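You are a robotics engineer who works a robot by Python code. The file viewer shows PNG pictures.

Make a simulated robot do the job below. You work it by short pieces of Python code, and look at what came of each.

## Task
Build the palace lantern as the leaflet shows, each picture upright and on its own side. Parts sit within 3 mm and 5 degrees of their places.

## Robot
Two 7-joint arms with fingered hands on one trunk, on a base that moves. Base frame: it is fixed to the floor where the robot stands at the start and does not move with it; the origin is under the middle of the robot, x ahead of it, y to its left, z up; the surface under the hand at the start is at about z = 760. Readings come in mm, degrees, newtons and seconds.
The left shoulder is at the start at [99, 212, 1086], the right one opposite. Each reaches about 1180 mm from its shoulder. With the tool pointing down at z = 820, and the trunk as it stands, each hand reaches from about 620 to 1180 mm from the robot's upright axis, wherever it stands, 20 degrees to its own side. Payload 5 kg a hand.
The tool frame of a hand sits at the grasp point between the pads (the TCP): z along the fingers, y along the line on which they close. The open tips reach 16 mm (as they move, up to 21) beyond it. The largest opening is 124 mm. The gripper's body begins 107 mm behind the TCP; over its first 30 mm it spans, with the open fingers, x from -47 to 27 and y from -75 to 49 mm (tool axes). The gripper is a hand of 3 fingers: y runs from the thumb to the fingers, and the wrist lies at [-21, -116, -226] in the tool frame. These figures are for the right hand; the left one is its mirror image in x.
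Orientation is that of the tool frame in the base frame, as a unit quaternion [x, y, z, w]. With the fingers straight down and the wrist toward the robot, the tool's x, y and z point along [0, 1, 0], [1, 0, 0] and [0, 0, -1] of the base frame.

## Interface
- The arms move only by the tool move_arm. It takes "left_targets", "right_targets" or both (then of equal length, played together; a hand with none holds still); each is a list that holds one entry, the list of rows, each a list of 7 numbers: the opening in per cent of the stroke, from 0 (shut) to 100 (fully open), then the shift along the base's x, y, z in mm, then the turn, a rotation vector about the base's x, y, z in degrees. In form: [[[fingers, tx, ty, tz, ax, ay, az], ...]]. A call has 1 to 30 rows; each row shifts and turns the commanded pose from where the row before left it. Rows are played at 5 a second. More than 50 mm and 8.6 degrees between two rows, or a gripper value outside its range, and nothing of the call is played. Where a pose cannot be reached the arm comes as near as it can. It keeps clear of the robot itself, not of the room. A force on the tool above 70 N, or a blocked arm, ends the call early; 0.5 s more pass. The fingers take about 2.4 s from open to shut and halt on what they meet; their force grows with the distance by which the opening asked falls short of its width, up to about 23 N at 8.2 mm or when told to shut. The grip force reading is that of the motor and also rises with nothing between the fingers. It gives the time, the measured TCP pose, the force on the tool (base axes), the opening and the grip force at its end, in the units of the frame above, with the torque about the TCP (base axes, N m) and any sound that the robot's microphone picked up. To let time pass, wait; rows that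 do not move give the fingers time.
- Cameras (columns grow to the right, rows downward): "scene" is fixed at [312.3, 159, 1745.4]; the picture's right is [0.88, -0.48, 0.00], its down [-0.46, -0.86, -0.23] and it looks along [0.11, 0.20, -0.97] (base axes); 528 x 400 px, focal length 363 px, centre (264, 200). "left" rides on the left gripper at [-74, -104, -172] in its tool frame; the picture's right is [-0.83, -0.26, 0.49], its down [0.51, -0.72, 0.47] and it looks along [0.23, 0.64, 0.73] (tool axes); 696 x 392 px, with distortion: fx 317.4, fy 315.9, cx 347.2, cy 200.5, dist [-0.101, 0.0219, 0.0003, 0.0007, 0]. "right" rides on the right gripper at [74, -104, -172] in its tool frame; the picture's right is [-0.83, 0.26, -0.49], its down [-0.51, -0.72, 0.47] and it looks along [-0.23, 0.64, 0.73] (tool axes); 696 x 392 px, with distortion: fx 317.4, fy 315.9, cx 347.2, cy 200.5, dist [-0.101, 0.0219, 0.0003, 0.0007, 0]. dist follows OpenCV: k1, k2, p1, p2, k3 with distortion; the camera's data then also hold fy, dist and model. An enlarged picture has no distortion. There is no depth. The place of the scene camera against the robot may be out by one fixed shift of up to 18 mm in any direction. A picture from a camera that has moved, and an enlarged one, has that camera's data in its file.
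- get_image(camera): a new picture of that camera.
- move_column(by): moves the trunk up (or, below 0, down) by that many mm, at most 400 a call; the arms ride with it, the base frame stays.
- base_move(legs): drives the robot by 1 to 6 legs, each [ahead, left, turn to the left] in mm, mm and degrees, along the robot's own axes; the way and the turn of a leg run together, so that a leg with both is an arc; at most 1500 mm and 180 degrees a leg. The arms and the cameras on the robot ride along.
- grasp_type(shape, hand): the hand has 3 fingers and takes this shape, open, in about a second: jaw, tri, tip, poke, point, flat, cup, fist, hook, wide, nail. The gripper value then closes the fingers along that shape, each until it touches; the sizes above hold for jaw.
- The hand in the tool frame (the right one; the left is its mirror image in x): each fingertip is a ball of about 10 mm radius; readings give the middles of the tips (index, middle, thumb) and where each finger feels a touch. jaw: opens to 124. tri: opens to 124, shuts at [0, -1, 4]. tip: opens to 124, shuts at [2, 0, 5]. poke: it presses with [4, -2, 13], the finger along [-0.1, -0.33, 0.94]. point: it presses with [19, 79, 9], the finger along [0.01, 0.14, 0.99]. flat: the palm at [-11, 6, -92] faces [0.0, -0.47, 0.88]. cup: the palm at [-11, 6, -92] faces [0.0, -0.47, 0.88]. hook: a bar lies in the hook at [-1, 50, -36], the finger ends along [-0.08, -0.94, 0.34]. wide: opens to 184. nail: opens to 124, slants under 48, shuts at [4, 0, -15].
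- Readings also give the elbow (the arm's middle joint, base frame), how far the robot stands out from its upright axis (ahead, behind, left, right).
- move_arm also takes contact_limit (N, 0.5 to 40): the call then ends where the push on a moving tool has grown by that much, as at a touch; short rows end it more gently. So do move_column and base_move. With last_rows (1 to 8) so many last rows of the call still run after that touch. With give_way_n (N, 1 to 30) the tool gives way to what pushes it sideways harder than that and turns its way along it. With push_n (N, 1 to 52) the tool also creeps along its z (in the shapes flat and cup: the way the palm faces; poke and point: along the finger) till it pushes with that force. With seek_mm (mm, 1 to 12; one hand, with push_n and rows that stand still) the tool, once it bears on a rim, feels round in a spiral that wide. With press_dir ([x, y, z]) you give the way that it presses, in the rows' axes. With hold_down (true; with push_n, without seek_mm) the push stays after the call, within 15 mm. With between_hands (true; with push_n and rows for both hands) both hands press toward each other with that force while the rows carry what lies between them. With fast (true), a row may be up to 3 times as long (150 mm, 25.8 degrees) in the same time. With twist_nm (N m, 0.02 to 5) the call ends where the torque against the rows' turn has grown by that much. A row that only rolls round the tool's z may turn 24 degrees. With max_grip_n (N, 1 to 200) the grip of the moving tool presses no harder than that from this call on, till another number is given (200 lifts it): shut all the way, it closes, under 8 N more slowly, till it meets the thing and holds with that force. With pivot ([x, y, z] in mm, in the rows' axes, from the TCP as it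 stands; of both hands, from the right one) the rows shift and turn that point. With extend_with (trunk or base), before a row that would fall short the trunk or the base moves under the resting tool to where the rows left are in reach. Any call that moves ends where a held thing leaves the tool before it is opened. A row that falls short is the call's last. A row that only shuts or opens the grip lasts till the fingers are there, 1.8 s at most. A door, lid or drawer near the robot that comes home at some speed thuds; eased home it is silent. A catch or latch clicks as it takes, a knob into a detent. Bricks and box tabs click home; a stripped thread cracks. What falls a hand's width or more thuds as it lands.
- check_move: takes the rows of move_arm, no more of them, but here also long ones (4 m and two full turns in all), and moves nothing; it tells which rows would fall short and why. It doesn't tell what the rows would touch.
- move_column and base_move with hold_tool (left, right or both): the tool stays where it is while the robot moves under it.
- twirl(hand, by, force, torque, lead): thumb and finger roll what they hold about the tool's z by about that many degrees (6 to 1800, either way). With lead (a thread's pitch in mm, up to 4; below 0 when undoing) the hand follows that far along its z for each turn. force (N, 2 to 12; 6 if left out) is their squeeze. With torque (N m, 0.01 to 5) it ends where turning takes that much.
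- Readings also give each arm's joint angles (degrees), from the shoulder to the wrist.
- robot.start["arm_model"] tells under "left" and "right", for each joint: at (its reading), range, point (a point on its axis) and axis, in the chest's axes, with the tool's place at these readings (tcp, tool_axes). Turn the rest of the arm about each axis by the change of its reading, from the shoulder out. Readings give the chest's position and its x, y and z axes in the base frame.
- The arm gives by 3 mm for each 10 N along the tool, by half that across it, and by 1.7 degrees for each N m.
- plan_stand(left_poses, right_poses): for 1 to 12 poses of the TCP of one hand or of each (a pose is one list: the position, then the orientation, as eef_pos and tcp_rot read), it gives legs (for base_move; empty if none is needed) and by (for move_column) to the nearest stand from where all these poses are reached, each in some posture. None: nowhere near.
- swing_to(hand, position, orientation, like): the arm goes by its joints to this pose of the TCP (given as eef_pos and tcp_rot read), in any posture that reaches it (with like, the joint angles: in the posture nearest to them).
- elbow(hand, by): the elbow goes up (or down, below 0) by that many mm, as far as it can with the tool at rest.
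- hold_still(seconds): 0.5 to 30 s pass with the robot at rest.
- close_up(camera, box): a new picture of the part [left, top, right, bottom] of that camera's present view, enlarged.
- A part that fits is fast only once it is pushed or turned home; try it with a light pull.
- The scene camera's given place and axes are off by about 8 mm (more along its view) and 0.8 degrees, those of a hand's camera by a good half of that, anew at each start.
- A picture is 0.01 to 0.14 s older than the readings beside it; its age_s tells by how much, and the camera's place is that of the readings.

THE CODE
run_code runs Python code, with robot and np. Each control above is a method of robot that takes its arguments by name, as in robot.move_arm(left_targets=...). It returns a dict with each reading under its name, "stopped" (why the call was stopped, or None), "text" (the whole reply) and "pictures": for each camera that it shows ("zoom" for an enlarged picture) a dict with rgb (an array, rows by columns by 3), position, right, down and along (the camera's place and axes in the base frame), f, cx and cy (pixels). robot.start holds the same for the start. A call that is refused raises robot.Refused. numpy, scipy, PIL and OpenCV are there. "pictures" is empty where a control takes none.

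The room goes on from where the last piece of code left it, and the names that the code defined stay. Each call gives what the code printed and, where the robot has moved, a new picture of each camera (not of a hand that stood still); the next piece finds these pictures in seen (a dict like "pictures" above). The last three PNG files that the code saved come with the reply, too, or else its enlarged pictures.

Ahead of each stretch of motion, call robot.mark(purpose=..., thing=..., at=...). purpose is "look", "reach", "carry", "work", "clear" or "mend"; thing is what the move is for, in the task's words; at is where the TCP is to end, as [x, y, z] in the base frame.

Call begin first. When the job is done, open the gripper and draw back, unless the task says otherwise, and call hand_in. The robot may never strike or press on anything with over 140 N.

Request:
begin()

```text
The code runs in /workdir/runs/start0.
time_s: 0.0
left_eef_pos: [449.9, 522.2, 1018.4]
left_tcp_rot: [0.707, 0.707, 0.001, 0.001]
left_wrist_force: [-0.4, 0.4, 0.1]
left_ft_torque: [-0.03, 0.0, 0.0]
left_width: 123.3
left_grip_force: 0.1
left_shape: jaw
left_fingertips: [[-9.1, 70.5, 4.3], [15.9, 71.1, 4.6], [0.3, -73.0, 1.9]]
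left_joint angles: [20.3, 64.3, 61.6, 132.6, 82.6, -104.4, 19.9]
left_elbow: [64.7, 656.2, 909.2]
right_eef_pos: [698.9, 135.0, 1039.2]
right_tcp_rot: [0.707, 0.707, 0.0, 0.001]
right_wrist_force: [0.5, -0.2, 0.6]
right_ft_torque: [-0.01, -0.01, 0.03]
right_width: 123.6
right_grip_force: 0.1
right_shape: jaw
right_fingertips: [[8.5, 71.4, 4.3], [-15.8, 72.4, 5.2], [-0.2, -71.9, 1.8]]
right_joint angles: [119.3, 10.9, -60.1, 106.1, 49.7, -115.2, 74.0]
right_elbow: [575.6, -269.7, 1046.6]
trunk travel left (down, up): [-275.0, 288.0]
robot x, y, heading: [-0.3, 2.2, 0.1]
stands out: [796.0, 297.0, 740.0, 351.0]
chest position: [83.5, -0.3, 1098.1]
chest axes: [[0.8074, 0.0, -0.59], [0.0, 1.0, 0.0], [0.59, 0.0, 0.8074]]
at 0 s; pictures: scene, right, left
```

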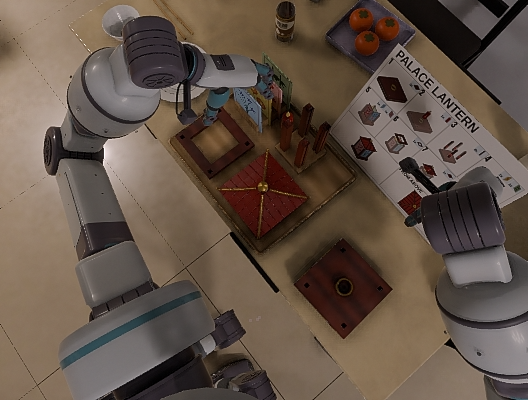

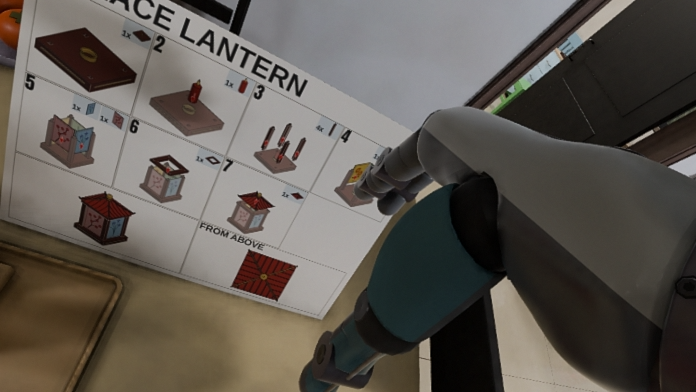

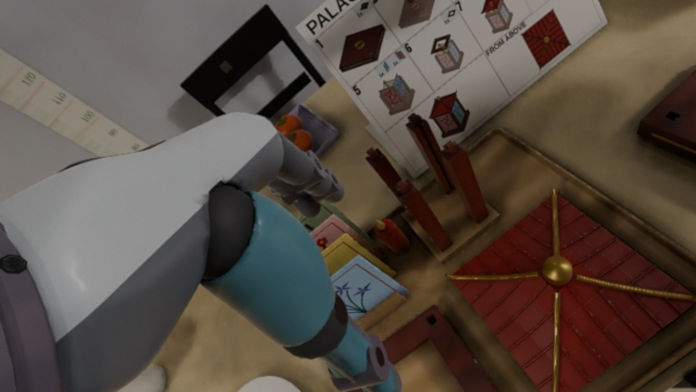

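```python
print(robot.start.keys())
from PIL import Image
import cv2
def save(p,name,scale=1):
    im=Image.fromarray(p['rgb'])
    if scale!=1: im=im.resize((int(im.width*scale),int(im.height*scale)),Image.LANCZOS)
    im.save(name)
for k,v in robot.start['pictures'].items():
    print(k,{a:b for a,b in v.items() if a!='rgb'})
print(robot.start['arm_model'])
r=robot.close_up(camera='right',box=[0,0,230,170]); print(r['pictures']['zoom']['rgb'].shape, {a:b for a,b in r['pictures']['zoom'].items() if a!='rgb'})
r=robot.close_up(camera='right',box=[200,60,430,230])
r=robot.close_up(camera='right',box=[30,140,330,320])
```

```text
dict_keys(['stopped', 'text', 'time_s', 'left_eef_pos', 'left_tcp_rot', 'left_wrist_force', 'left_ft_torque', 'left_width', 'left_grip_force', 'left_shape', 'left_fingertips', 'left_joint angles', 'left_elbow', 'right_eef_pos', 'right_tcp_rot', 'right_wrist_force', 'right_ft_torque', 'right_width', 'right_grip_force', 'right_shape', 'right_fingertips', 'right_joint angles', 'right_elbow', 'trunk travel left (down, up)', 'robot x, y, heading', 'stands out', 'chest position', 'chest axes', 'pictures', 'arm_model'])
scene {'position': array([ 312.3,  159. , 1745.4]), 'right': array([ 0.8799, -0.4751,  0.    ]), 'down': array([-0.4625, -0.8566, -0.2286]), 'along': array([ 0.1086,  0.2011, -0.9735]), 'f': 363.4, 'cx': 264.0, 'cy': 200.0, 'age_s': 0.063}
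right {'position': array([ 596.5,  209.9, 1210.4]), 'right': array([ 0.2612, -0.8299,  0.4931]), 'down': array([-0.7211, -0.5073, -0.4719]), 'along': array([ 0.6417, -0.2324, -0.7309]), 'f': 317.4, 'cx': 347.2, 'cy': 200.5, 'fy': 315.9, 'dist': array([-0.101 ,  0.0219,  0.0003,  0.0007,  0.    ]), 'model': 'radial', 'age_s': 0.054}
left {'position': array([ 346.5,  450.2, 1190. ]), 'right': array([-0.2615, -0.8307, -0.4915]), 'down': array([-0.7231,  0.5059, -0.4702]), 'along': array([ 0.6393,  0.2324, -0.733 ]), 'f': 317.4, 'cx': 347.2, 'cy': 200.5, 'fy': 315.9, 'dist': array([-0.101 ,  0.0219,  0.0003,  0.0007,  0.    ]), 'model': 'radial', 'age_s': 0.039}
{'left': {'at': [20.27, 64.34, 61.58, 132.55, 82.59, -104.45, 19.88], 'range': [[-66.0, 170.0], [-23.0, 147.0], [-147.0, 147.0], [2.0, 144.0], [-164.0, 164.0], [-115.0, 115.0], [-172.0, 172.0]], 'point': [[20.0, 127.9, 0.0], [20.0, 211.7, 0.0], [41.5, 341.1, -58.3], [97.9, 656.6, -161.7], [109.6, 643.2, -17.0], [117.2, 544.4, 266.5], [169.8, 544.4, 250.5]], 'axis': [[0.0, -1.0, 0.0], [0.9381, 0.0, 0.3464], [-0.15, -0.9014, 0.4062], [0.9736, -0.2061, -0.0978], [-0.0252, 0.329, -0.944], [-0.0993, -0.9404, -0.3251], [-0.957, 0.0008, 0.2901]], 'slides': [False, False, False, False, False, False, False], 'tcp': [343.7, 522.9, 152.6], 'tool_axes': [[0.0007, 1.0, -0.0003], [0.8076, -0.0004, 0.5897], [0.5897, -0.0007, -0.8076]]}, 'right': {'at': [119.29, 10.87, -60.08, 106.08, 49.68, -115.16, 74.02], 'range': [[-66.0, 170.0], [-23.0, 147.0], [-147.0, 147.0], [2.0, 144.0], [-164.0, 164.0], [-115.0, 115.0], [-172.0, 172.0]], 'point': [[20.0, -128.0, 0.0], [20.0, -211.7, 0.0], [142.9, -238.8, 69.0], [426.1, -271.4, 248.3], [407.4, -146.5, 321.2], [306.9, 114.8, 429.8], [359.5, 114.8, 413.9]], 'axis': [[0.0, -1.0, 0.0], [0.4892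, 0.0, -0.8722], [0.8565, -0.1886, 0.4804], [-0.5061, -0.4898, 0.7099], [-0.3347, 0.8701, 0.3618], [0.2787, -0.2754, 0.9201], [0.9571, 0.0, -0.2899]], 'slides': [False, False, False, False, False, False, False], 'tcp': [533.4, 136.1, 316.0], 'tool_axes': [[0.0001, 1.0, 0.0001], [0.8075, -0.0001, 0.5899], [0.5899, 0.0, -0.8075]]}}
(390, 696, 3) {'position': array([ 596.5,  209.9, 1210.4]), 'right': array([ 0.2612, -0.8299,  0.4931]), 'down': array([-0.7211, -0.5073, -0.4719]), 'along': array([ 0.6417, -0.2324, -0.7309]), 'f': 626.5, 'cx': 806.7, 'cy': 450.9, 'age_s': 0.054}
at 0 s; pictures: 002_zoom.png, 003_zoom.png, 004_zoom.png
```

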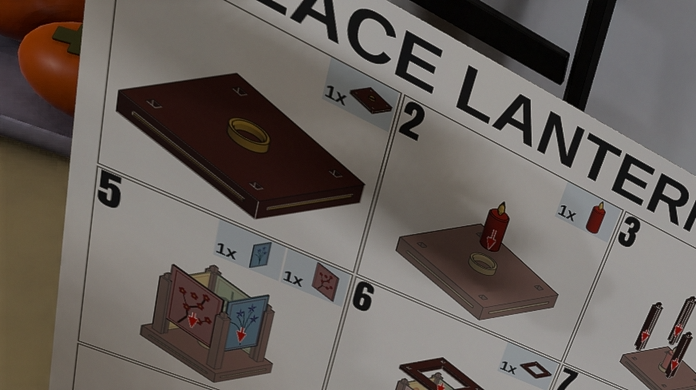

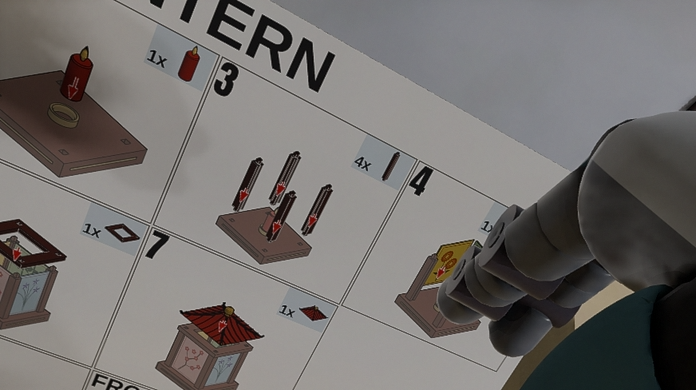

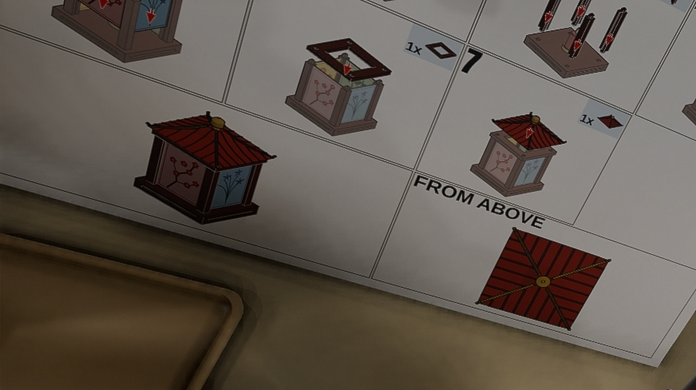

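```python
def zoom(cam,box,name=None,gain=1.0,gamma=1.0):
    r=robot.close_up(camera=cam,box=box); p=r['pictures']['zoom']
    if name:
        a=p['rgb'].astype(float)/255
        a=np.clip(a*gain,0,1)**gamma
        Image.fromarray((a*255).astype('uint8')).resize((int(a.shape[1]*1.5),int(a.shape[0]*1.5)),Image.LANCZOS).save(name)
    return p
zoom('right',[20,90,140,180],'a.png',1.5,0.8)
zoom('right',[320,135,420,215],'b.png',1.5,0.8)
zoom('right',[225,105,345,185],'c.png',1.5,0.8)
```

```text
at 0 s; pictures: a.png, b.png, c.png
```

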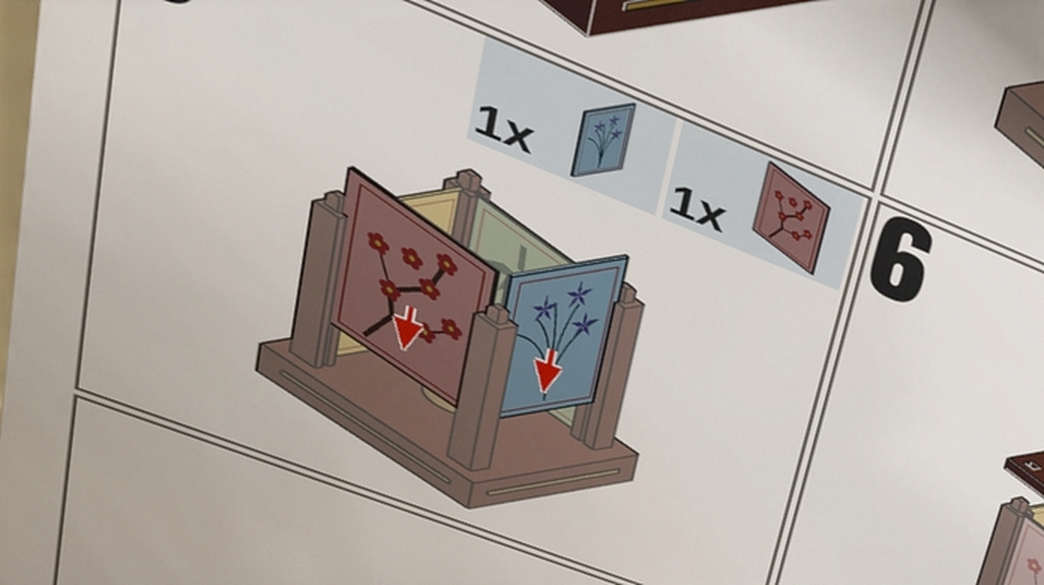

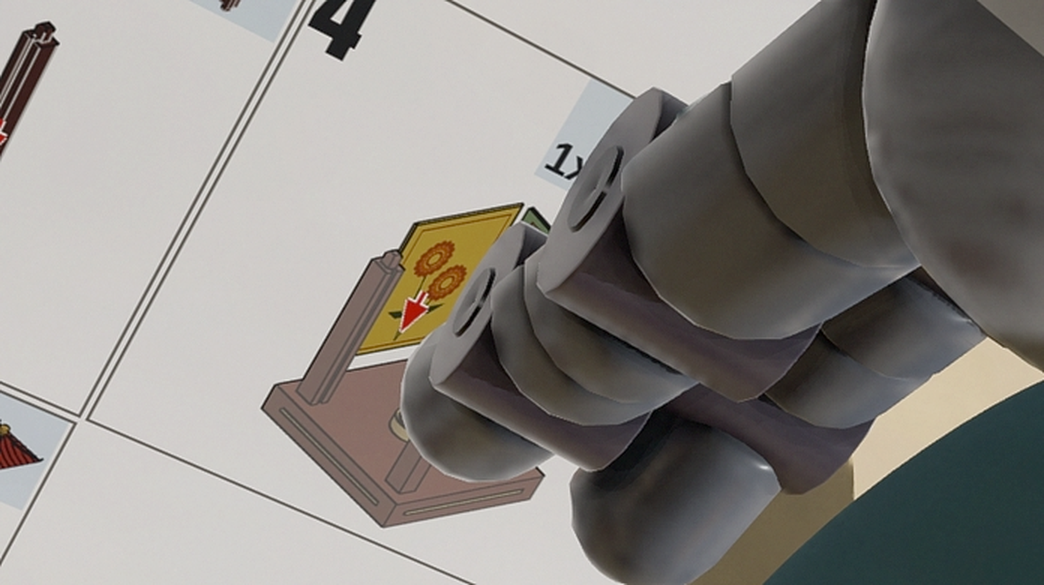

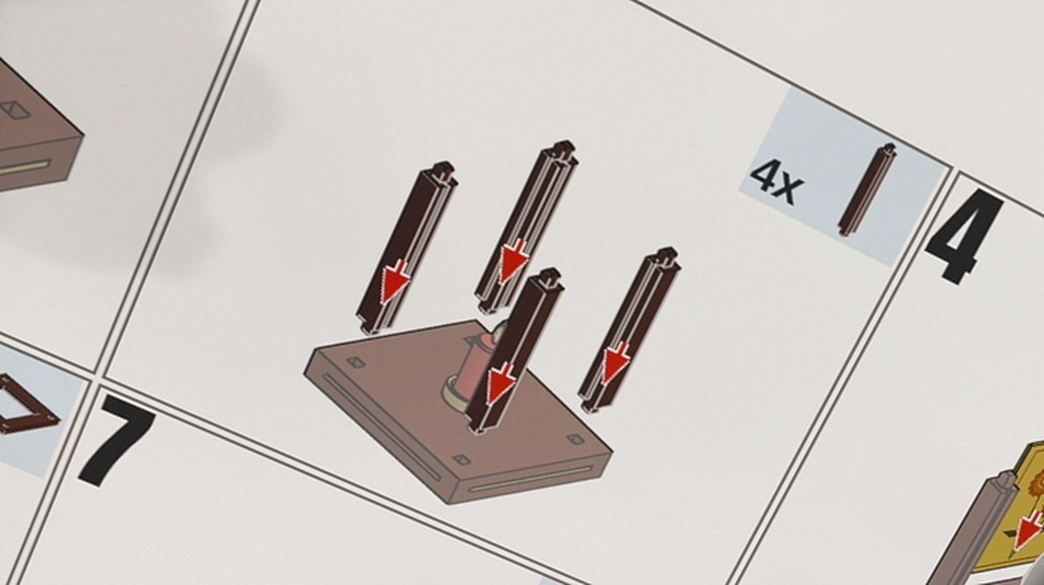

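```python
zoom('scene',[430,130,528,215],'a.png',1.5,0.8)
zoom('scene',[165,45,365,195],'b.png',1.7,0.7)
zoom('scene',[275,225,410,345],'c.png',1.7,0.7)
```

```text
at 0 s; pictures: a.png, b.png, c.png
```

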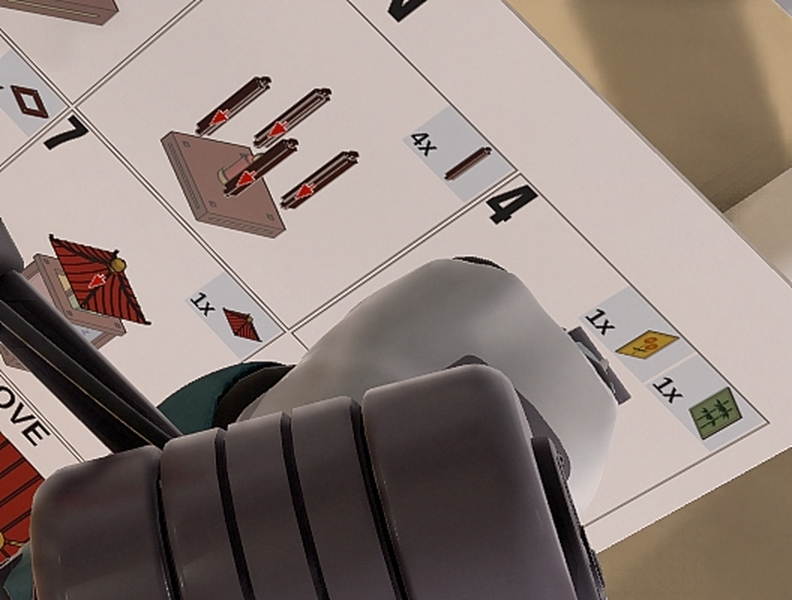

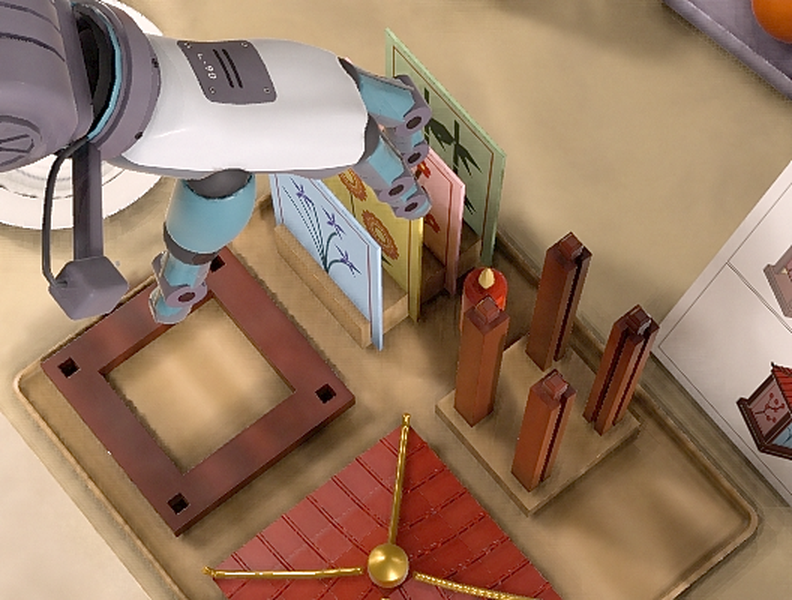

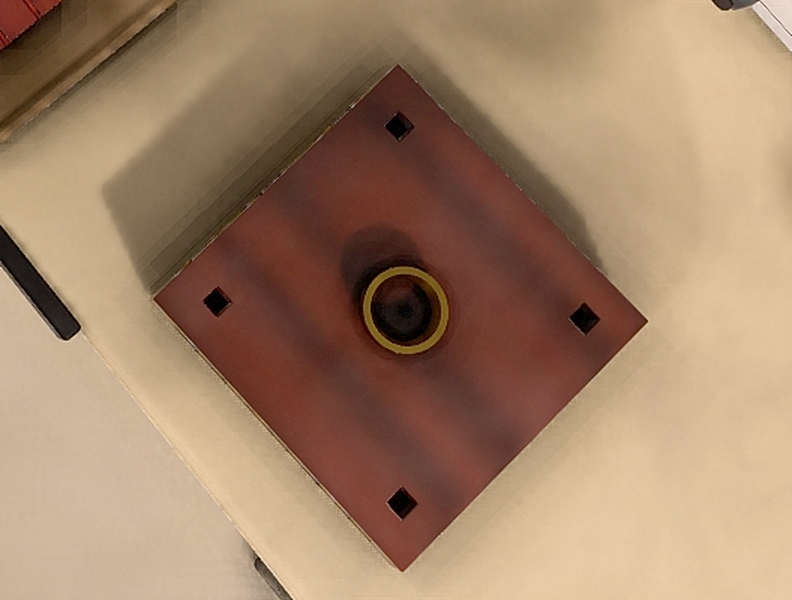

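```python
zoom('scene',[268,95,348,180],'a.png',1.9,0.7)
zoom('left',[350,105,510,270],'b.png',2.2,0.7)
zoom('left',[290,200,430,340],'c.png',1.7,0.7)
```

```text
at 0 s; pictures: a.png, b.png, c.png
```

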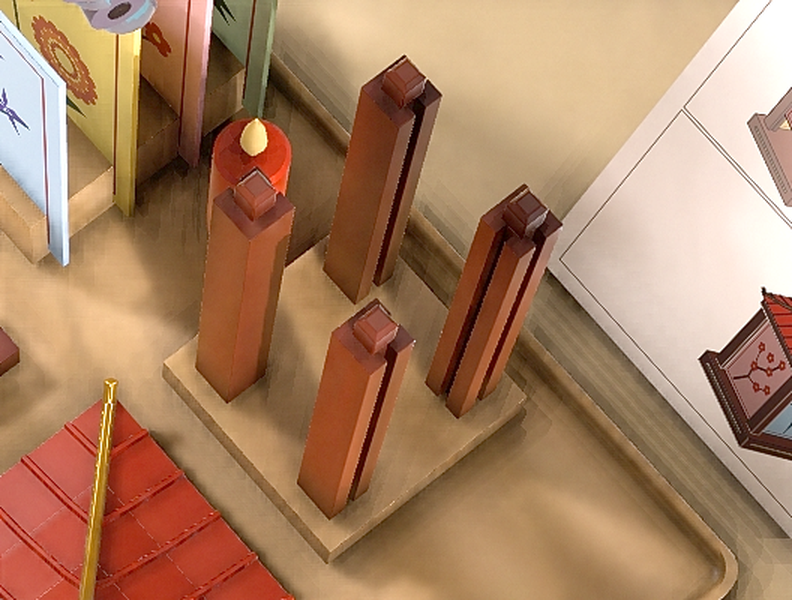

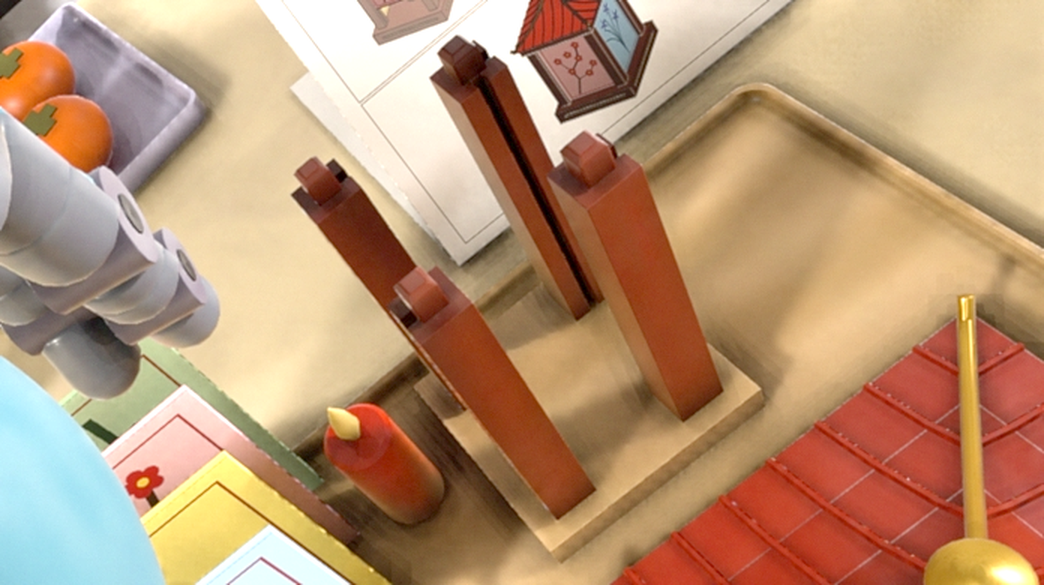

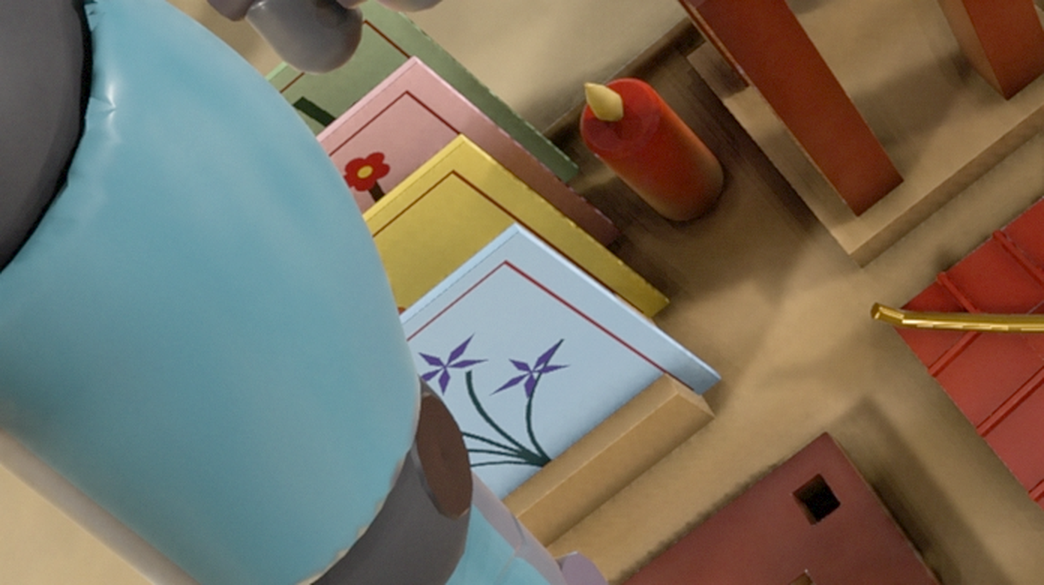

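```python
zoom('right',[25,10,155,105],'a.png',1.8,0.7)
zoom('right',[55,180,155,255],'b.png',2.0,0.7)
zoom('right',[120,140,320,245],'c.png',1.7,0.7)
```

```text
at 0 s; pictures: a.png, b.png, c.png
```

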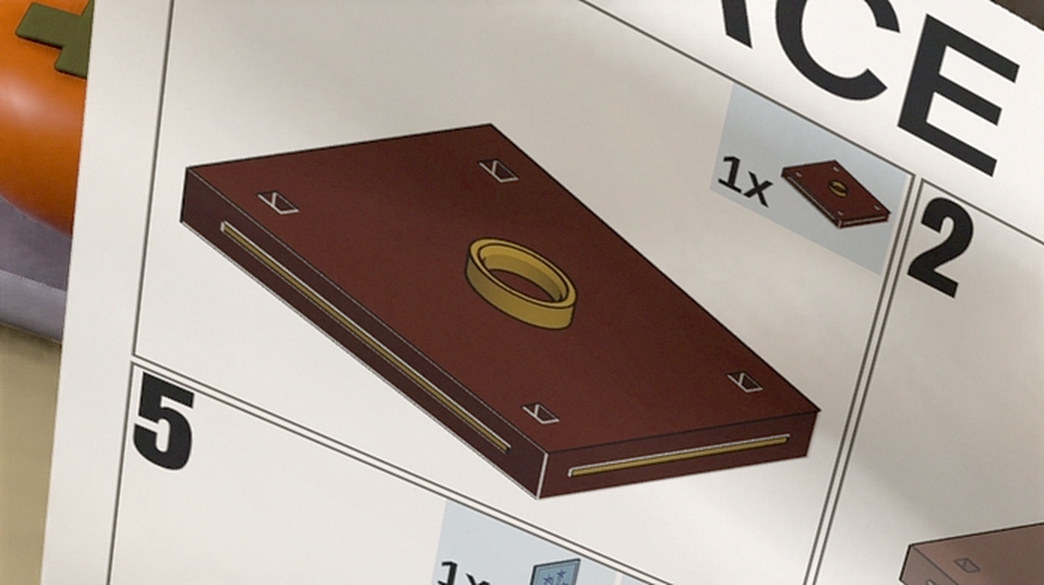

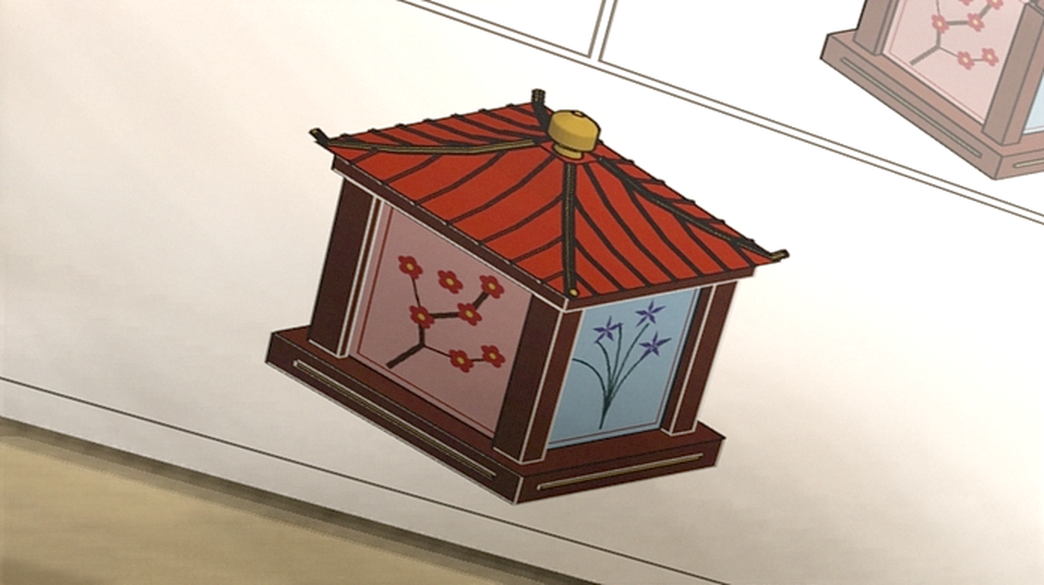

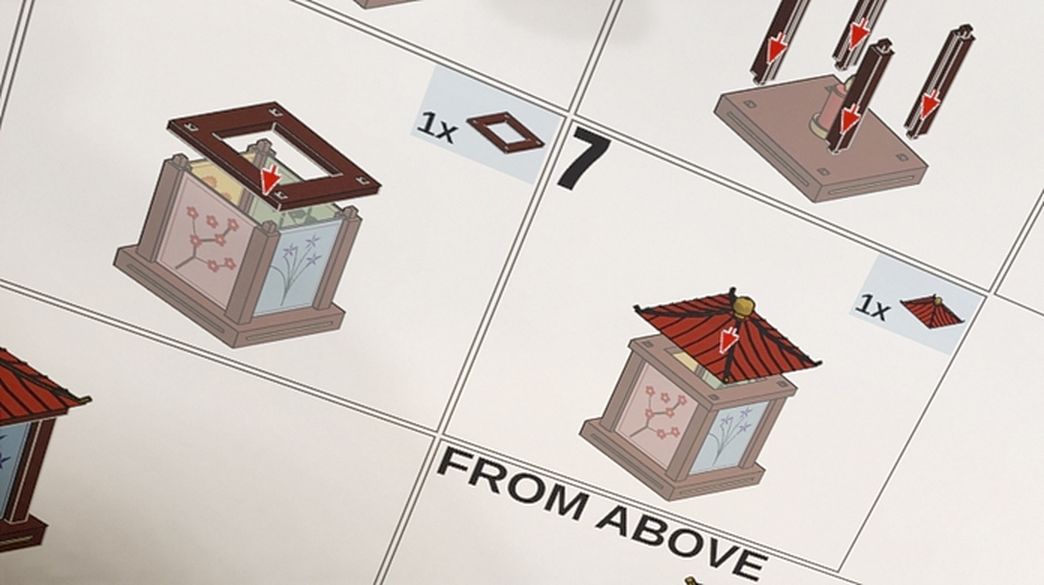

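```python
from scipy.spatial.transform import Rotation as Rot
np.set_printoptions(precision=1,suppress=True,linewidth=160)
def ray(p,u,v):
    fy=p.get('fy',p['f'])
    x=(u-p['cx'])/p['f']; y=(v-p['cy'])/fy
    if 'dist' in p:
        K=np.array([[p['f'],0,p['cx']],[0,fy,p['cy']],[0,0,1.]])
        q=cv2.undistortPointsIter(np.array([[[u,v]]],float),K,np.array(p['dist']),None,None,(3,50,1e-9))[0,0]; x,y=q
    d=p['along']+x*p['right']+y*p['down']
    return np.array(p['position']),d/np.linalg.norm(d)
def onz(p,u,v,z):
    o,d=ray(p,u,v); return o+d*(z-o[2])/d[2]
def proj(p,X):
    X=np.atleast_2d(np.array(X,float))-p['position']
    z=X@p['along']; x=X@p['right']/z; y=X@p['down']/z
    if 'dist' in p:
        k1,k2,p1,p2,k3=p['dist']; r2=x*x+y*y; s=1+k1*r2+k2*r2**2+k3*r2**3
        x,y=x*s+2*p1*x*y+p2*(r2+2*x*x), y*s+p1*(r2+2*y*y)+2*p2*x*y
    return np.squeeze(np.stack([p['cx']+p['f']*x,p['cy']+p.get('fy',p['f'])*y],1))
def tri(rays):
    A=np.zeros((3,3));b=np.zeros(3)
    for o,d in rays:
        M=np.eye(3)-np.outer(d,d);A+=M;b+=M@o
    X=np.linalg.solve(A,b)
    return X,[round(float(np.linalg.norm(np.cross(X-o,d))),1) for o,d in rays]
def zoom(cam,box,name=None,gain=1.0,gamma=1.0,s=1.5):
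    r=robot.close_up(camera=cam,box=[int(b) for b in box]); p=dict(r['pictures']['zoom'])
    a=p['rgb'].astype(float)/255
    a=np.clip(a*gain,0,1)**gamma
    W,H=int(a.shape[1]*s),int(a.shape[0]*s)
    im=Image.fromarray((a*255).astype('uint8')).resize((W,H),Image.LANCZOS)
    if name: im.save(name)
    p['raw']=p['rgb'];p['rgb']=np.array(im); p['f']=p['f']*s; p['cx']=p['cx']*s; p['cy']=p['cy']*s; p['cam']=cam
    return p
S_posts=zoom('scene',[268,95,348,180],None,1.9,0.7)
L_posts=zoom('left',[350,105,510,270],None,2.2,0.7)
L_pan=zoom('left',[290,200,430,340],None,2.2,0.7)
S_tray=zoom('scene',[165,45,365,195],None,1.7,0.7)
S_base=zoom('scene',[275,225,410,345],None,1.7,0.7)
for n,a,b in [('postA top',(255,186),(418,287)),('postB top',(375,320),(587,149)),('postC top',(527,208),(461,51)),('postD top',(404,76),(317,174)),('flame',(257,120),(330,410)),('holder corner',(331,549),(762,391)),('holder c2',(164,362),(553,549)),('roof tip',(111,381),(966,297))]:
    print(n,*tri([ray(S_posts,*a),ray(L_posts,*b)]))
for z in (775,780):
  print([onz(S_base,u,v,z) for u,v in [(399,65),(648,321),(403,572),(154,298),(399,126),(584,318),(402,503),(217,301)]])
```

```text
postA top [546.1 470.1 936.8] [0.4, 0.4]
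postB top [558.4 408.8 935.8] [0.8, 0.8]
postC top [625.5 420.7 932.9] [0.9, 0.9]
postD top [612.1 482.3 934.3] [0.1, 0.1]
flame [586.6 529.2 846.3] [1.2, 1.2]
holder corner [546.7 384.9 766.8] [1.8, 1.8]
holder c2 [524.7 484.1 774.4] [2.1, 2.1]
roof tip [ 439.8  396.7 1020. ] [13.8, 13.8]
[array([557.3, 166.9, 775. ]), array([601.9,  -8.5, 775. ]), array([426.3, -53.1, 775. ]), array([382.1, 123.4, 775. ]), array([540.4, 139.1, 775. ]), array([573.5,   8.6, 775. ]), array([443. , -24.7, 775. ]), array([410.2, 106.5, 775. ])]
[array([556. , 166.8, 780. ]), array([600.4,  -7.6, 780. ]), array([425.7, -52. , 780. ]), array([381.7, 123.6, 780. ]), array([539.3, 139.2, 780. ]), array([572.1,   9.3, 780. ]), array([442.3, -23.7, 780. ]), array([409.7, 106.8, 780. ])]
at 0 s; pictures: 019_zoom.png, 020_zoom.png, 021_zoom.png
```

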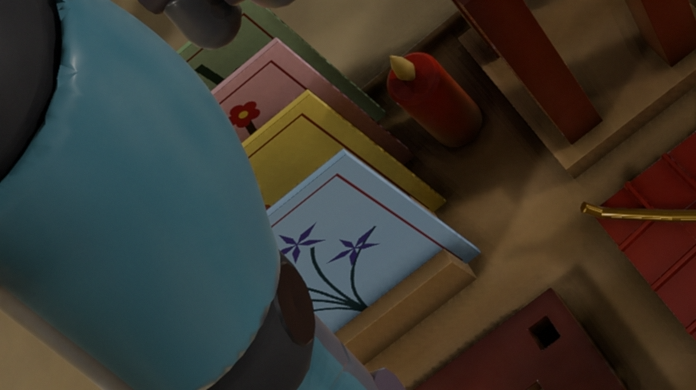

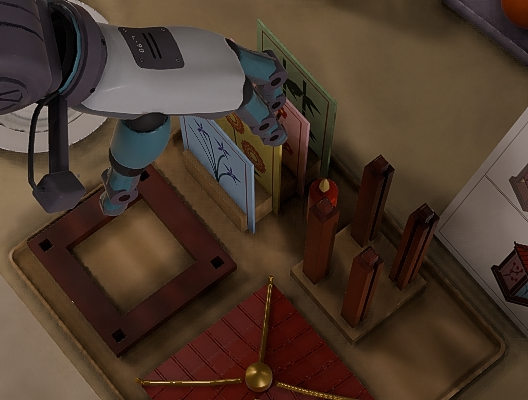

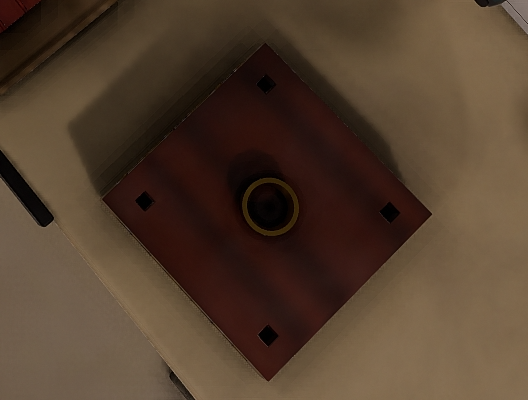

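```python
sc=robot.start['pictures']['scene']; lp=robot.start['pictures']['left']; rp=robot.start['pictures']['right']
print('table edge',[onz(sc,u,v,760) for u,v in [(72,28),(230,232),(365,399),(447,340)]])
print('frame',[onz(S_tray,u,v,775) for u,v in [(40,363),(178,527),(355,399),(68,368),(178,503),(325,393),(104,372),(183,473),(296,391)]])
print('frame corner',*tri([ray(S_tray,355,399),ray(L_pan,828,432)]))
print('frame hole',*tri([ray(S_tray,325,393),ray(L_pan,817,498)]))
print('blue TR',*tri([ray(S_tray,380,249),ray(L_pan,517,226)]))
print('blue BR',*tri([ray(S_tray,380,349),ray(L_pan,719,380)]))
print('yel BR',*tri([ray(S_tray,417,321),ray(L_pan,668,302)]))
print('pink TR',*tri([ray(S_tray,463,186),ray(L_pan,416,59)]))
print('green BR',*tri([ray(S_tray,489,268),ray(L_pan,577,170)]))
print('knob',*tri([ray(sc,263.5,186.5),ray(lp,557,270)]))
print('roof tips',*tri([ray(sc,267.5,149.5),ray(lp,448,276)]),*tri([ray(sc,309,197),ray(lp,555,189)]))
print('leaflet',*tri([ray(sc,331,134),ray(lp,415,178)]),*tri([ray(sc,400,44),ray(lp,297,28)]))
AM=robot.start['arm_model']
def fk(side,q,pts=False):
    m=AM[side]; R=np.eye(3); t=np.zeros(3); P=[];Ax=[]
    for i in range(7):
        a=np.array(m['axis'][i]);a=a/np.linalg.norm(a); p=np.array(m['point'][i])
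        P.append(R@p+t);Ax.append(R@a)
        Ri=Rot.from_rotvec(a*np.radians(q[i]-m['at'][i])).as_matrix()
        t=R@(p-Ri@p)+t; R=R@Ri
    X=R@np.array(m['tcp'])+t; Rt=R@np.array(m['tool_axes']).T
    return (X,Rt,np.array(P),np.array(Ax)) if pts else (X,Rt)
Cp=np.array(robot.start['chest position']); CR=np.array(robot.start['chest axes']).T
for s in('left','right'):
    X,Rt,P,Ax=fk(s,AM[s]['at'],True); print(CR@X+Cp, (CR@Rt).round(2), (P@CR.T+Cp))
```

```text
table edge [array([ 155.8, 1135.6,  760. ]), array([298. , 327.7, 760. ]), array([ 401.9, -199.8,  760. ]), array([ 659. , -182.7,  760. ])]
frame [array([286.2, 646.1, 775. ]), array([318.9, 488. , 775. ]), array([473.4, 513.5, 775. ]), array([302.3, 633. , 775. ]), array([326.8, 503.9, 775. ]), array([456.6, 527.8, 775. ]), array([323.8, 617.9, 775. ]), array([339.8, 522.1, 775. ]), array([439. , 539.1, 775. ])]
frame corner [476.9 517.8 768.6] [2.9, 2.9]
frame hole [458.3 528.5 777.4] [2.4, 2.4]
blue TR [511.6 544.5 915.7] [0.9, 0.9]
blue BR [511.6 546.  761.1] [1.9, 1.9]
yel BR [545.6 552.1 761.8] [1.5, 1.5]
pink TR [579.6 558.8 912.9] [0.4, 0.4]
green BR [613.9 565.6 760. ] [2.2, 2.2]
knob [432.6 380.9 831.4] [2.4, 2.4]
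roof tips [500.4 484.8 777.3] [2.1, 2.1] [536.2 309.5 775.4] [3.1, 3.1]
leaflet [700.8 455.9 734.9] [5.8, 5.8] [ 845.5  487.3 1012.5] [0.9, 0.9]
[ 451.   522.6 1018.5] [[ 0.  1. -0.]
 [ 1. -0. -0.]
 [-0. -0. -1.]] [[  99.6  127.6 1086.3]
 [  99.6  211.4 1086.3]
 [  82.6  340.8 1026.5]
 [  67.1  656.3  909.8]
 [ 162.   642.9 1019.7]
 [ 335.4  544.1 1244.1]
 [ 368.4  544.1 1200.2]]
[ 700.6  135.8 1038.5] [[ 0.  1. -0.]
 [ 1. -0.  0.]
 [ 0. -0. -1.]] [[  99.6 -128.3 1086.3]
 [  99.6 -212.  1086.3]
 [ 239.6 -239.1 1069.5]
 [ 574.  -271.7 1047.2]
 [ 601.9 -146.8 1117.1]
 [ 584.9  114.5 1264. ]
 [ 618.   114.5 1220.2]]
at 0 s; pictures: none, as the robot has not moved
```

```python
from scipy.optimize import least_squares
R0=np.array([[0,1,0],[1,0,0],[0,0,-1.]])
def Rz(a): return Rot.from_euler('z',a,degrees=True).as_matrix()
def Rdown(yaw): return Rz(yaw)@R0
def pose(p,R): return list(map(float,p))+list(map(float,Rot.from_matrix(R).as_quat()))
def ik(side,X,R,q0,cp,cr,iters=60):
    rg=np.array(AM[side]['range']); Xc=cr.T@(np.array(X)-cp); Rc=cr.T@R
    q=np.array(q0,float); mid=rg.mean(1); half=(rg[:,1]-rg[:,0])/2
    for it in range(iters):
        x,r,P,Ax=fk(side,q,True)
        e=np.r_[(Xc-x)/300,Rot.from_matrix(Rc@r.T).as_rotvec()]
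        J=np.vstack([np.cross(Ax,x-P).T/300,Ax.T])
        Ji=J.T@np.linalg.inv(J@J.T+1e-3*np.eye(6))
        s=(q-mid)/half
        g=-np.sign(s)*np.abs(s)**7*(0.3 if it<iters-8 else 0)
        dq=Ji@e+(np.eye(7)-np.linalg.pinv(J)@J)@g
        dq*=min(1,0.4/np.abs(dq).max())
        q=np.clip(q+np.degrees(dq),rg[:,0],rg[:,1])
    x,r=fk(side,q)
    err=np.linalg.norm(Xc-x)+np.degrees(np.linalg.norm(Rot.from_matrix(Rc@r.T).as_rotvec()))*3
    return q,err,np.minimum(q-rg[:,0],rg[:,1]-q).min()
def stand(x,y,h,dz=0):
    return Rz(h)@(Cp+[0,0,dz])+[x,y,0],Rz(h)@CR
tests={'candle':((587,529,830),11),'post':((558,409,915),11),'hole':((443,-25,920),14),'hole2':((410,107,920),14),'hole+90':((573,9,920),104),'hole-90':((573,9,920),-76),
 'pan':((600,620,1070),11),'L-90':((475,123,1070),-76),'L-90lo':((475,123,910),-76),'R-90':((508,-8,910),-76),'R+90':((508,-8,910),104),'R+90hi':((508,-8,1070),104),'frame':((380,580,770),11),'roof':((433,380,830),11),'top':((491,57,1030),14)}
print(list(tests))
for st in [(-200,0,0,0),(-300,0,0,0),(-300,-50,11,0),(-200,-40,11,100),(-300,100,0,0),(-200,0,0,200)]:
    cp,cr=stand(*st); out=[]
    for k,(X,y) in tests.items():
        q,e,m=ik('left',X,Rdown(y),AM['left']['at'],cp,cr)
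        out.append('%d'%m if e<2 else 'X')
    print(st,out)
P=[pose(X,Rdown(y)) for k,(X,y) in tests.items() if '+90' not in k][:12]
print(robot.plan_stand(left_poses=P)['text'])
```

```text
['candle', 'post', 'hole', 'hole2', 'hole+90', 'hole-90', 'pan', 'L-90', 'L-90lo', 'R-90', 'R+90', 'R+90hi', 'frame', 'roof', 'top']
(-200, 0, 0, 0) ['32', '30', 'X', '8', 'X', '4', '33', '20', '21', '6', 'X', 'X', '24', '13', '4']
(-300, 0, 0, 0) ['24', '23', 'X', '9', 'X', 'X', '23', '12', '13', '0', 'X', 'X', '35', '27', '0']
(-300, -50, 11, 0) ['12', '12', 'X', '1', 'X', 'X', '8', '0', '2', 'X', 'X', 'X', '30', '21', 'X']
(-200, -40, 11, 100) ['18', '19', 'X', '3', 'X', 'X', '23', '10', '8', 'X', 'X', 'X', '35', '22', 'X']
(-300, 100, 0, 0) ['21', '18', 'X', 'X', 'X', 'X', '22', '3', '5', 'X', 'X', 'X', '26', '23', 'X']
(-200, 0, 0, 200) ['52', '34', 'X', '7', 'X', '1', '34', '20', '34', 'X', 'X', 'X', '34', '21', '3']
legs: [[-75.0, 0.0, 0.0]]
by: 200.0
at 0 s; pictures: scene
```

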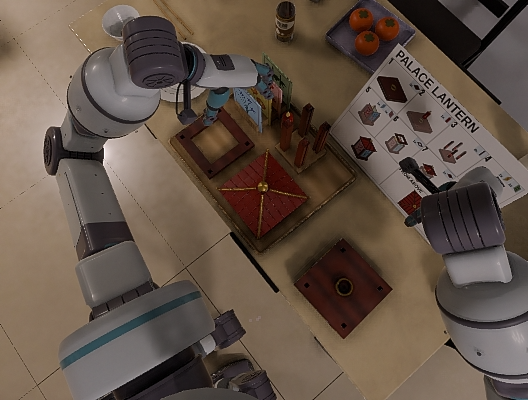

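```python
rng=np.random.default_rng(0)
def ikall(side,X,R,cp,cr,n=8):
    rg=np.array(AM[side]['range']); res=[]
    for i in range(n):
        q0=AM[side]['at'] if i==0 else rg[:,0]+(rg[:,1]-rg[:,0])*rng.uniform(.15,.85,7)
        q,e,m=ik(side,X,R,q0,cp,cr,40)
        if e<2: res.append((m,q))
    res.sort(key=lambda a:-a[0]); return res
cp,cr=stand(-100,0,0,200)
for k,(X,y) in tests.items():
    r=ikall('left',X,Rdown(y),cp,cr,6)
    seen_=[]
    for m,q in r:
        if not any(np.abs(q-s).max()<25 for s in seen_):
            seen_.append(q); el=cr@fk('left',q,True)[2][3]+cp
            print(k,int(m),q.round(),el.round())
```

```text
candle 37 [ 37.  61.  -7. 106.  42. -61.  33.] [  38.  628. 1052.]
candle 28 [  47.   74.  -28.  106. -136.   50. -134.] [  59.  667. 1149.]
candle 7 [119. -16. 112. 106. -37. -70. -97.] [ 465.  115. 1217.]
candle 0 [  49.   13.   30.  106. -164.   88.  165.] [133. 334. 842.]
post 21 [ -15.  110.   23.  123. -140.   47.  -94.] [ 156.  657. 1371.]
post 21 [  66.   77.  -44.  123. -138.   64. -119.] [  88.  672. 1187.]
post 21 [ 45.  65. -15. 123.  39. -74.  49.] [  68.  640. 1083.]
post 20 [ 43.  30.  10. 123.  24. -94.  17.] [ 84. 456. 882.]
hole 10 [ 132.   21. -117.  133. -132.   93.  -48.] [ 456.  355. 1316.]
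hole-90 18 [  69.   22.  -31.  110. -120.   91.  153.] [271. 373. 925.]
hole-90 6 [-46. 141.  62. 110.  97. -30. -13.] [ 388.  490. 1326.]
hole-90 1 [-37. 145.  50. 110. -74.  21. 163.] [ 398.  462. 1381.]
pan 41 [ 48.  82.  -4. 103.  68. -66.  26.] [  50.  684. 1223.]
pan 41 [ 20.  94.  14. 103.  75. -54.  31.] [  45.  688. 1319.]
pan 3 [ 11. 143. -25. 103.  18.   5. 128.] [ 191.  509. 1611.]
L-90 16 [ 84.  52. -38. 128.  88. -81. -12.] [ 252.  573. 1098.]
L-90 16 [125.  63. -87. 128.  99. -56. -14.] [ 245.  623. 1282.]
L-90 16 [-21. 122.  53. 128. 111. -38. -21.] [ 244.  603. 1418.]
L-90 4 [ 85.  52. -39. 128. -92.  81. 168.] [ 252.  574. 1100.]
L-90lo 19 [ 69.  52. -42. 125.  76. -70. -22.] [ 192.  573. 1037.]
L-90lo 19 [108.  62. -89. 125.  84. -46. -17.] [ 244.  616. 1206.]
L-90lo 9 [103.  62. -84. 125. -97.  49. 163.] [ 238.  616. 1188.]
R-90 25 [ 79.  37. -53. 118.  67. -73. -12.] [ 288.  477. 1009.]
R-90 16 [  61.   19.  -28.  118. -126.   95.  155.] [224. 348. 885.]
R+90 17 [ 136.   10. -119.  102.  -78.   97.   11.] [ 473.  262. 1347.]
R+90hi 12 [ 150.   12. -115.  105.  -66.  103.    8.] [ 440.  278. 1464.]
frame 26 [  7.  32.  33. 118.  41. -65.   2.] [-165.  484.  928.]
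frame 26 [ 31. 102. -50. 118.  -2. -25. 108.] [  29.  685. 1357.]
frame 26 [-16.  60.  28. 118.  40. -42.  34.] [-158.  635. 1125.]
roof 9 [ 16.  52.   3. 134.  25. -73.  44.] [-71. 587. 997.]
roof 9 [ 61.  85. -60. 134.  21. -58.  82.] [  46.  685. 1229.]
roof 9 [-28. 100.  24. 134.  18. -54.  96.] [  99.  681. 1297.]
top 7 [ 126.   40.  -95.  137.   52. -100.  109.] [ 389.  492. 1282.]
top 3 [-37. 143.  68. 137.  57. -88. 117.] [ 389.  472. 1388.]
at 0 s; pictures: none, as the robot has not moved
```

```python
import time
T2={'candle':((587,529,830),11),'postC':((625,421,915),11),'postA':((546,470,915),-79),'postB':((558,409,915),11),'NR':((443,-25,920),-76),'NL':((410,107,920),14),'FR':((573,9,920),-76),
 'pan':((600,620,1070),11),'L-90':((475,123,1070),-76),'front':((426,41,1070),14),'frontlo':((426,41,910),14),'back':((557,74,1070),14),'R+90':((508,-8,910),104),'R+90hi':((508,-8,1070),104),'frame':((380,580,770),11),'roof':((433,380,830),11),'top':((491,57,1030),14)}
print(list(T2))
t=time.time()
for st in [(-150,-150,0,200),(-200,-200,0,200),(-200,-300,0,200),(-100,-300,0,200),(-200,-200,15,200),(-200,-200,-15,200),(-200,-100,-20,200),(-200,-200,0,0),(-200,-350,0,100)]:
    cp,cr=stand(*st); out=[]
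    for k,(X,y) in T2.items():
        best=-1
        for q0 in ([45,65,-15,110,39,-70,40],[110,30,-90,110,20,-80,90]):
            q,e,m=ik('left',X,Rdown(y),q0,cp,cr,30)
            if e<2: best=max(best,m)
        out.append(int(best))
    print(st,out)
print(time.time()-t)
```

```text
['candle', 'postC', 'postA', 'postB', 'NR', 'NL', 'FR', 'pan', 'L-90', 'front', 'frontlo', 'back', 'R+90', 'R+90hi', 'frame', 'roof', 'top']
(-150, -150, 0, 200) [60, 49, 36, 39, 21, 2, 41, 53, 27, 0, 4, 19, -1, -1, 48, 26, 9]
(-200, -200, 0, 200) [63, 60, 28, 51, 29, 9, 51, 51, 38, 7, 11, 26, 0, 4, 60, 36, 17]
(-200, -300, 0, 200) [45, 60, -1, 61, 33, 14, 48, 20, 43, 9, 13, 29, 8, 6, 59, 47, 19]
(-100, -300, 0, 200) [64, 60, 24, 49, 19, 2, 39, 50, 31, -1, 1, 15, 0, 1, 61, 37, 6]
(-200, -200, 15, 200) [57, 56, 23, 58, 38, 17, 54, 45, 46, 15, 19, 34, 6, 10, 63, 41, 25]
(-200, -200, -15, 200) [69, 58, 26, 47, 23, 4, 44, 52, 32, 1, 5, 20, -1, 0, 52, 34, 10]
(-200, -100, -20, 200) [57, 46, 32, 36, 19, 0, 39, 41, 25, -1, 2, 16, -1, -1, 46, 24, 7]
(-200, -200, 0, 0) [54, 49, 16, 48, 27, 7, 45, 37, 30, 14, 7, 21, 6, 0, 49, 28, 20]
(-200, -350, 0, 100) [39, 54, -1, 56, 33, 14, 46, -1, 31, 14, 12, 34, 7, 1, 59, 49, 22]
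7.639709711074829
at 0 s; pictures: none, as the robot has not moved
```

```python
LOG=[]   # (cam, picture, reading)
def brief(r):
    print('stopped:',r['stopped'],'t',r['time_s'])
    for s in ('left','right'):
        if s+'_eef_pos' in r:
            R=Rot.from_quat(r[s+'_tcp_rot']).as_matrix()
            print(s,r[s+'_eef_pos'],'rv',Rot.from_matrix(R@R0.T).as_rotvec(degrees=True).round(2).tolist(),'F',r.get(s+'_wrist_force'),'T',r.get(s+'_ft_torque'),'w',r.get(s+'_width'),'g',r.get(s+'_grip_force'))
robot.mark(purpose='reach',thing='candle',at=[120,430,1198])
r=robot.move_column(by=180); print(r['text'])
r=robot.base_move(legs=[[-235,-175,11]]); print(r['text'])
ST=r
```

```text
time_s: 2.8
left_eef_pos: [451.3, 522.3, 1197.5]
left_tcp_rot: [0.707, 0.707, 0.0, 0.0]
left_wrist_force: [1.2, -0.6, -0.2]
left_ft_torque: [-0.01, 0.05, 0.02]
left_width: 123.3
left_grip_force: 0.1
left_shape: jaw
left_fingertips: [[-9.1, 70.5, 4.3], [15.9, 71.1, 4.6], [0.3, -73.0, 1.9]]
left_joint angles: [20.6, 65.0, 50.3, 129.7, 79.2, -106.1, 20.0]
left_elbow: [75.5, 655.8, 1083.5]
right_eef_pos: [700.7, 136.0, 1217.8]
right_tcp_rot: [0.707, 0.707, 0.0, 0.0]
right_wrist_force: [0.6, -0.7, 0.6]
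right_ft_torque: [0.0, -0.02, -0.01]
right_width: 123.7
right_grip_force: 0.0
right_shape: jaw
right_fingertips: [[8.5, 71.4, 4.3], [-15.8, 72.4, 5.2], [-0.2, -71.9, 1.8]]
right_joint angles: [105.9, 8.9, -56.4, 101.5, 44.9, -115.1, 67.8]
right_elbow: [540.7, -257.3, 1204.3]
trunk travel left (down, up): [-455.0, 108.0]
robot x, y, heading: [-0.2, 2.2, 0.1]
stands out: [796.0, 260.0, 742.0, 334.0]
chest position: [49.0, -0.6, 1270.3]
chest axes: [[0.9045, -0.0001, -0.4266], [0.0001, 1.0, 0.0], [0.4266, 0.0, 0.9045]]
time_s: 4.8
left_eef_pos: [119.7, 399.7, 1200.1]
left_tcp_rot: [0.633, 0.774, 0.003, 0.0]
left_wrist_force: [-0.1, -1.2, 0.3]
left_ft_torque: [0.08, -0.08, 0.01]
left_width: 123.3
left_grip_force: 0.0
left_shape: jaw
left_fingertips: [[-9.1, 70.5, 4.3], [15.9, 71.1, 4.6], [0.3, -73.0, 1.9]]
left_joint angles: [20.6, 64.9, 50.4, 129.8, 79.1, -106.1, 20.0]
left_elbow: [-273.1, 457.9, 1082.3]
right_eef_pos: [440.0, 70.9, 1220.8]
right_tcp_rot: [0.633, 0.774, 0.002, 0.0]
right_wrist_force: [-1.0, -0.7, -0.8]
right_ft_torque: [0.02, -0.04, 0.01]
right_width: 123.7
right_grip_force: 0.1
right_shape: jaw
right_fingertips: [[8.5, 71.4, 4.3], [-15.8, 72.4, 5.2], [-0.2, -71.9, 1.8]]
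right_joint angles: [105.9, 8.9, -56.4, 101.5, 44.8, -115.1, 67.8]
right_elbow: [365.8, -343.8, 1204.5]
trunk travel left (down, up): [-455.0, 109.0]
robot x, y, heading: [-214.9, -199.2, 11.3]
stands out: [792.0, 260.0, 740.0, 337.0]
chest position: [-170.5, -192.0, 1269.3]
chest axes: [[0.8875, 0.1817, -0.4235], [-0.1996, 0.9799, 0.002], [0.4153, 0.0828, 0.9059]]
at 5 s; pictures: scene, right, left
```

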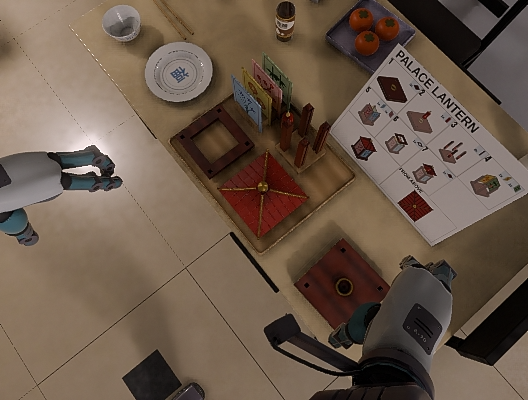

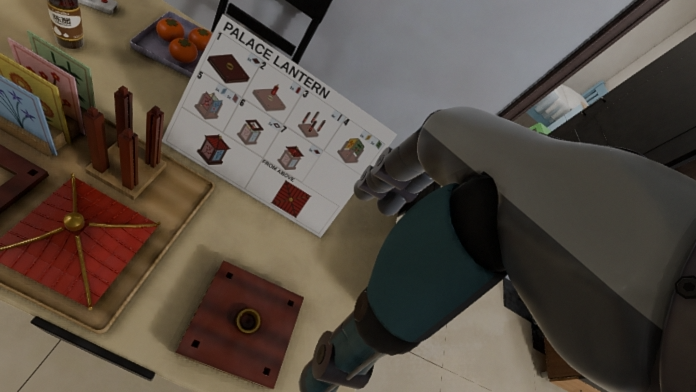

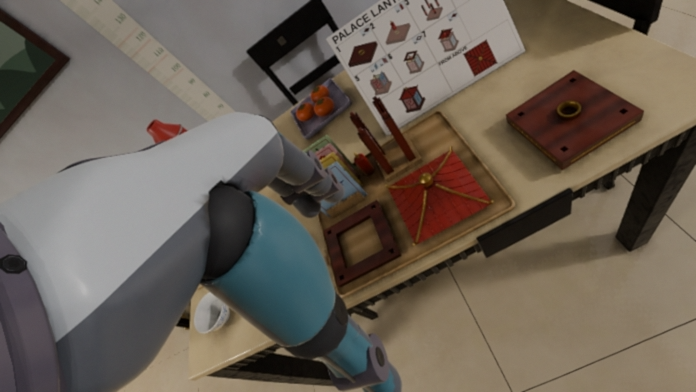

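```python
S_step4=zoom('scene',[455,150,528,210],'a.png',1.3,0.8)
S_pan=zoom('scene',[218,50,308,140],'b.png',1.6,0.7)
R1_pan=zoom('right',[0,25,180,200],'c.png',1.9,0.7)
```

```text
at 5 s; pictures: a.png, b.png, c.png
```

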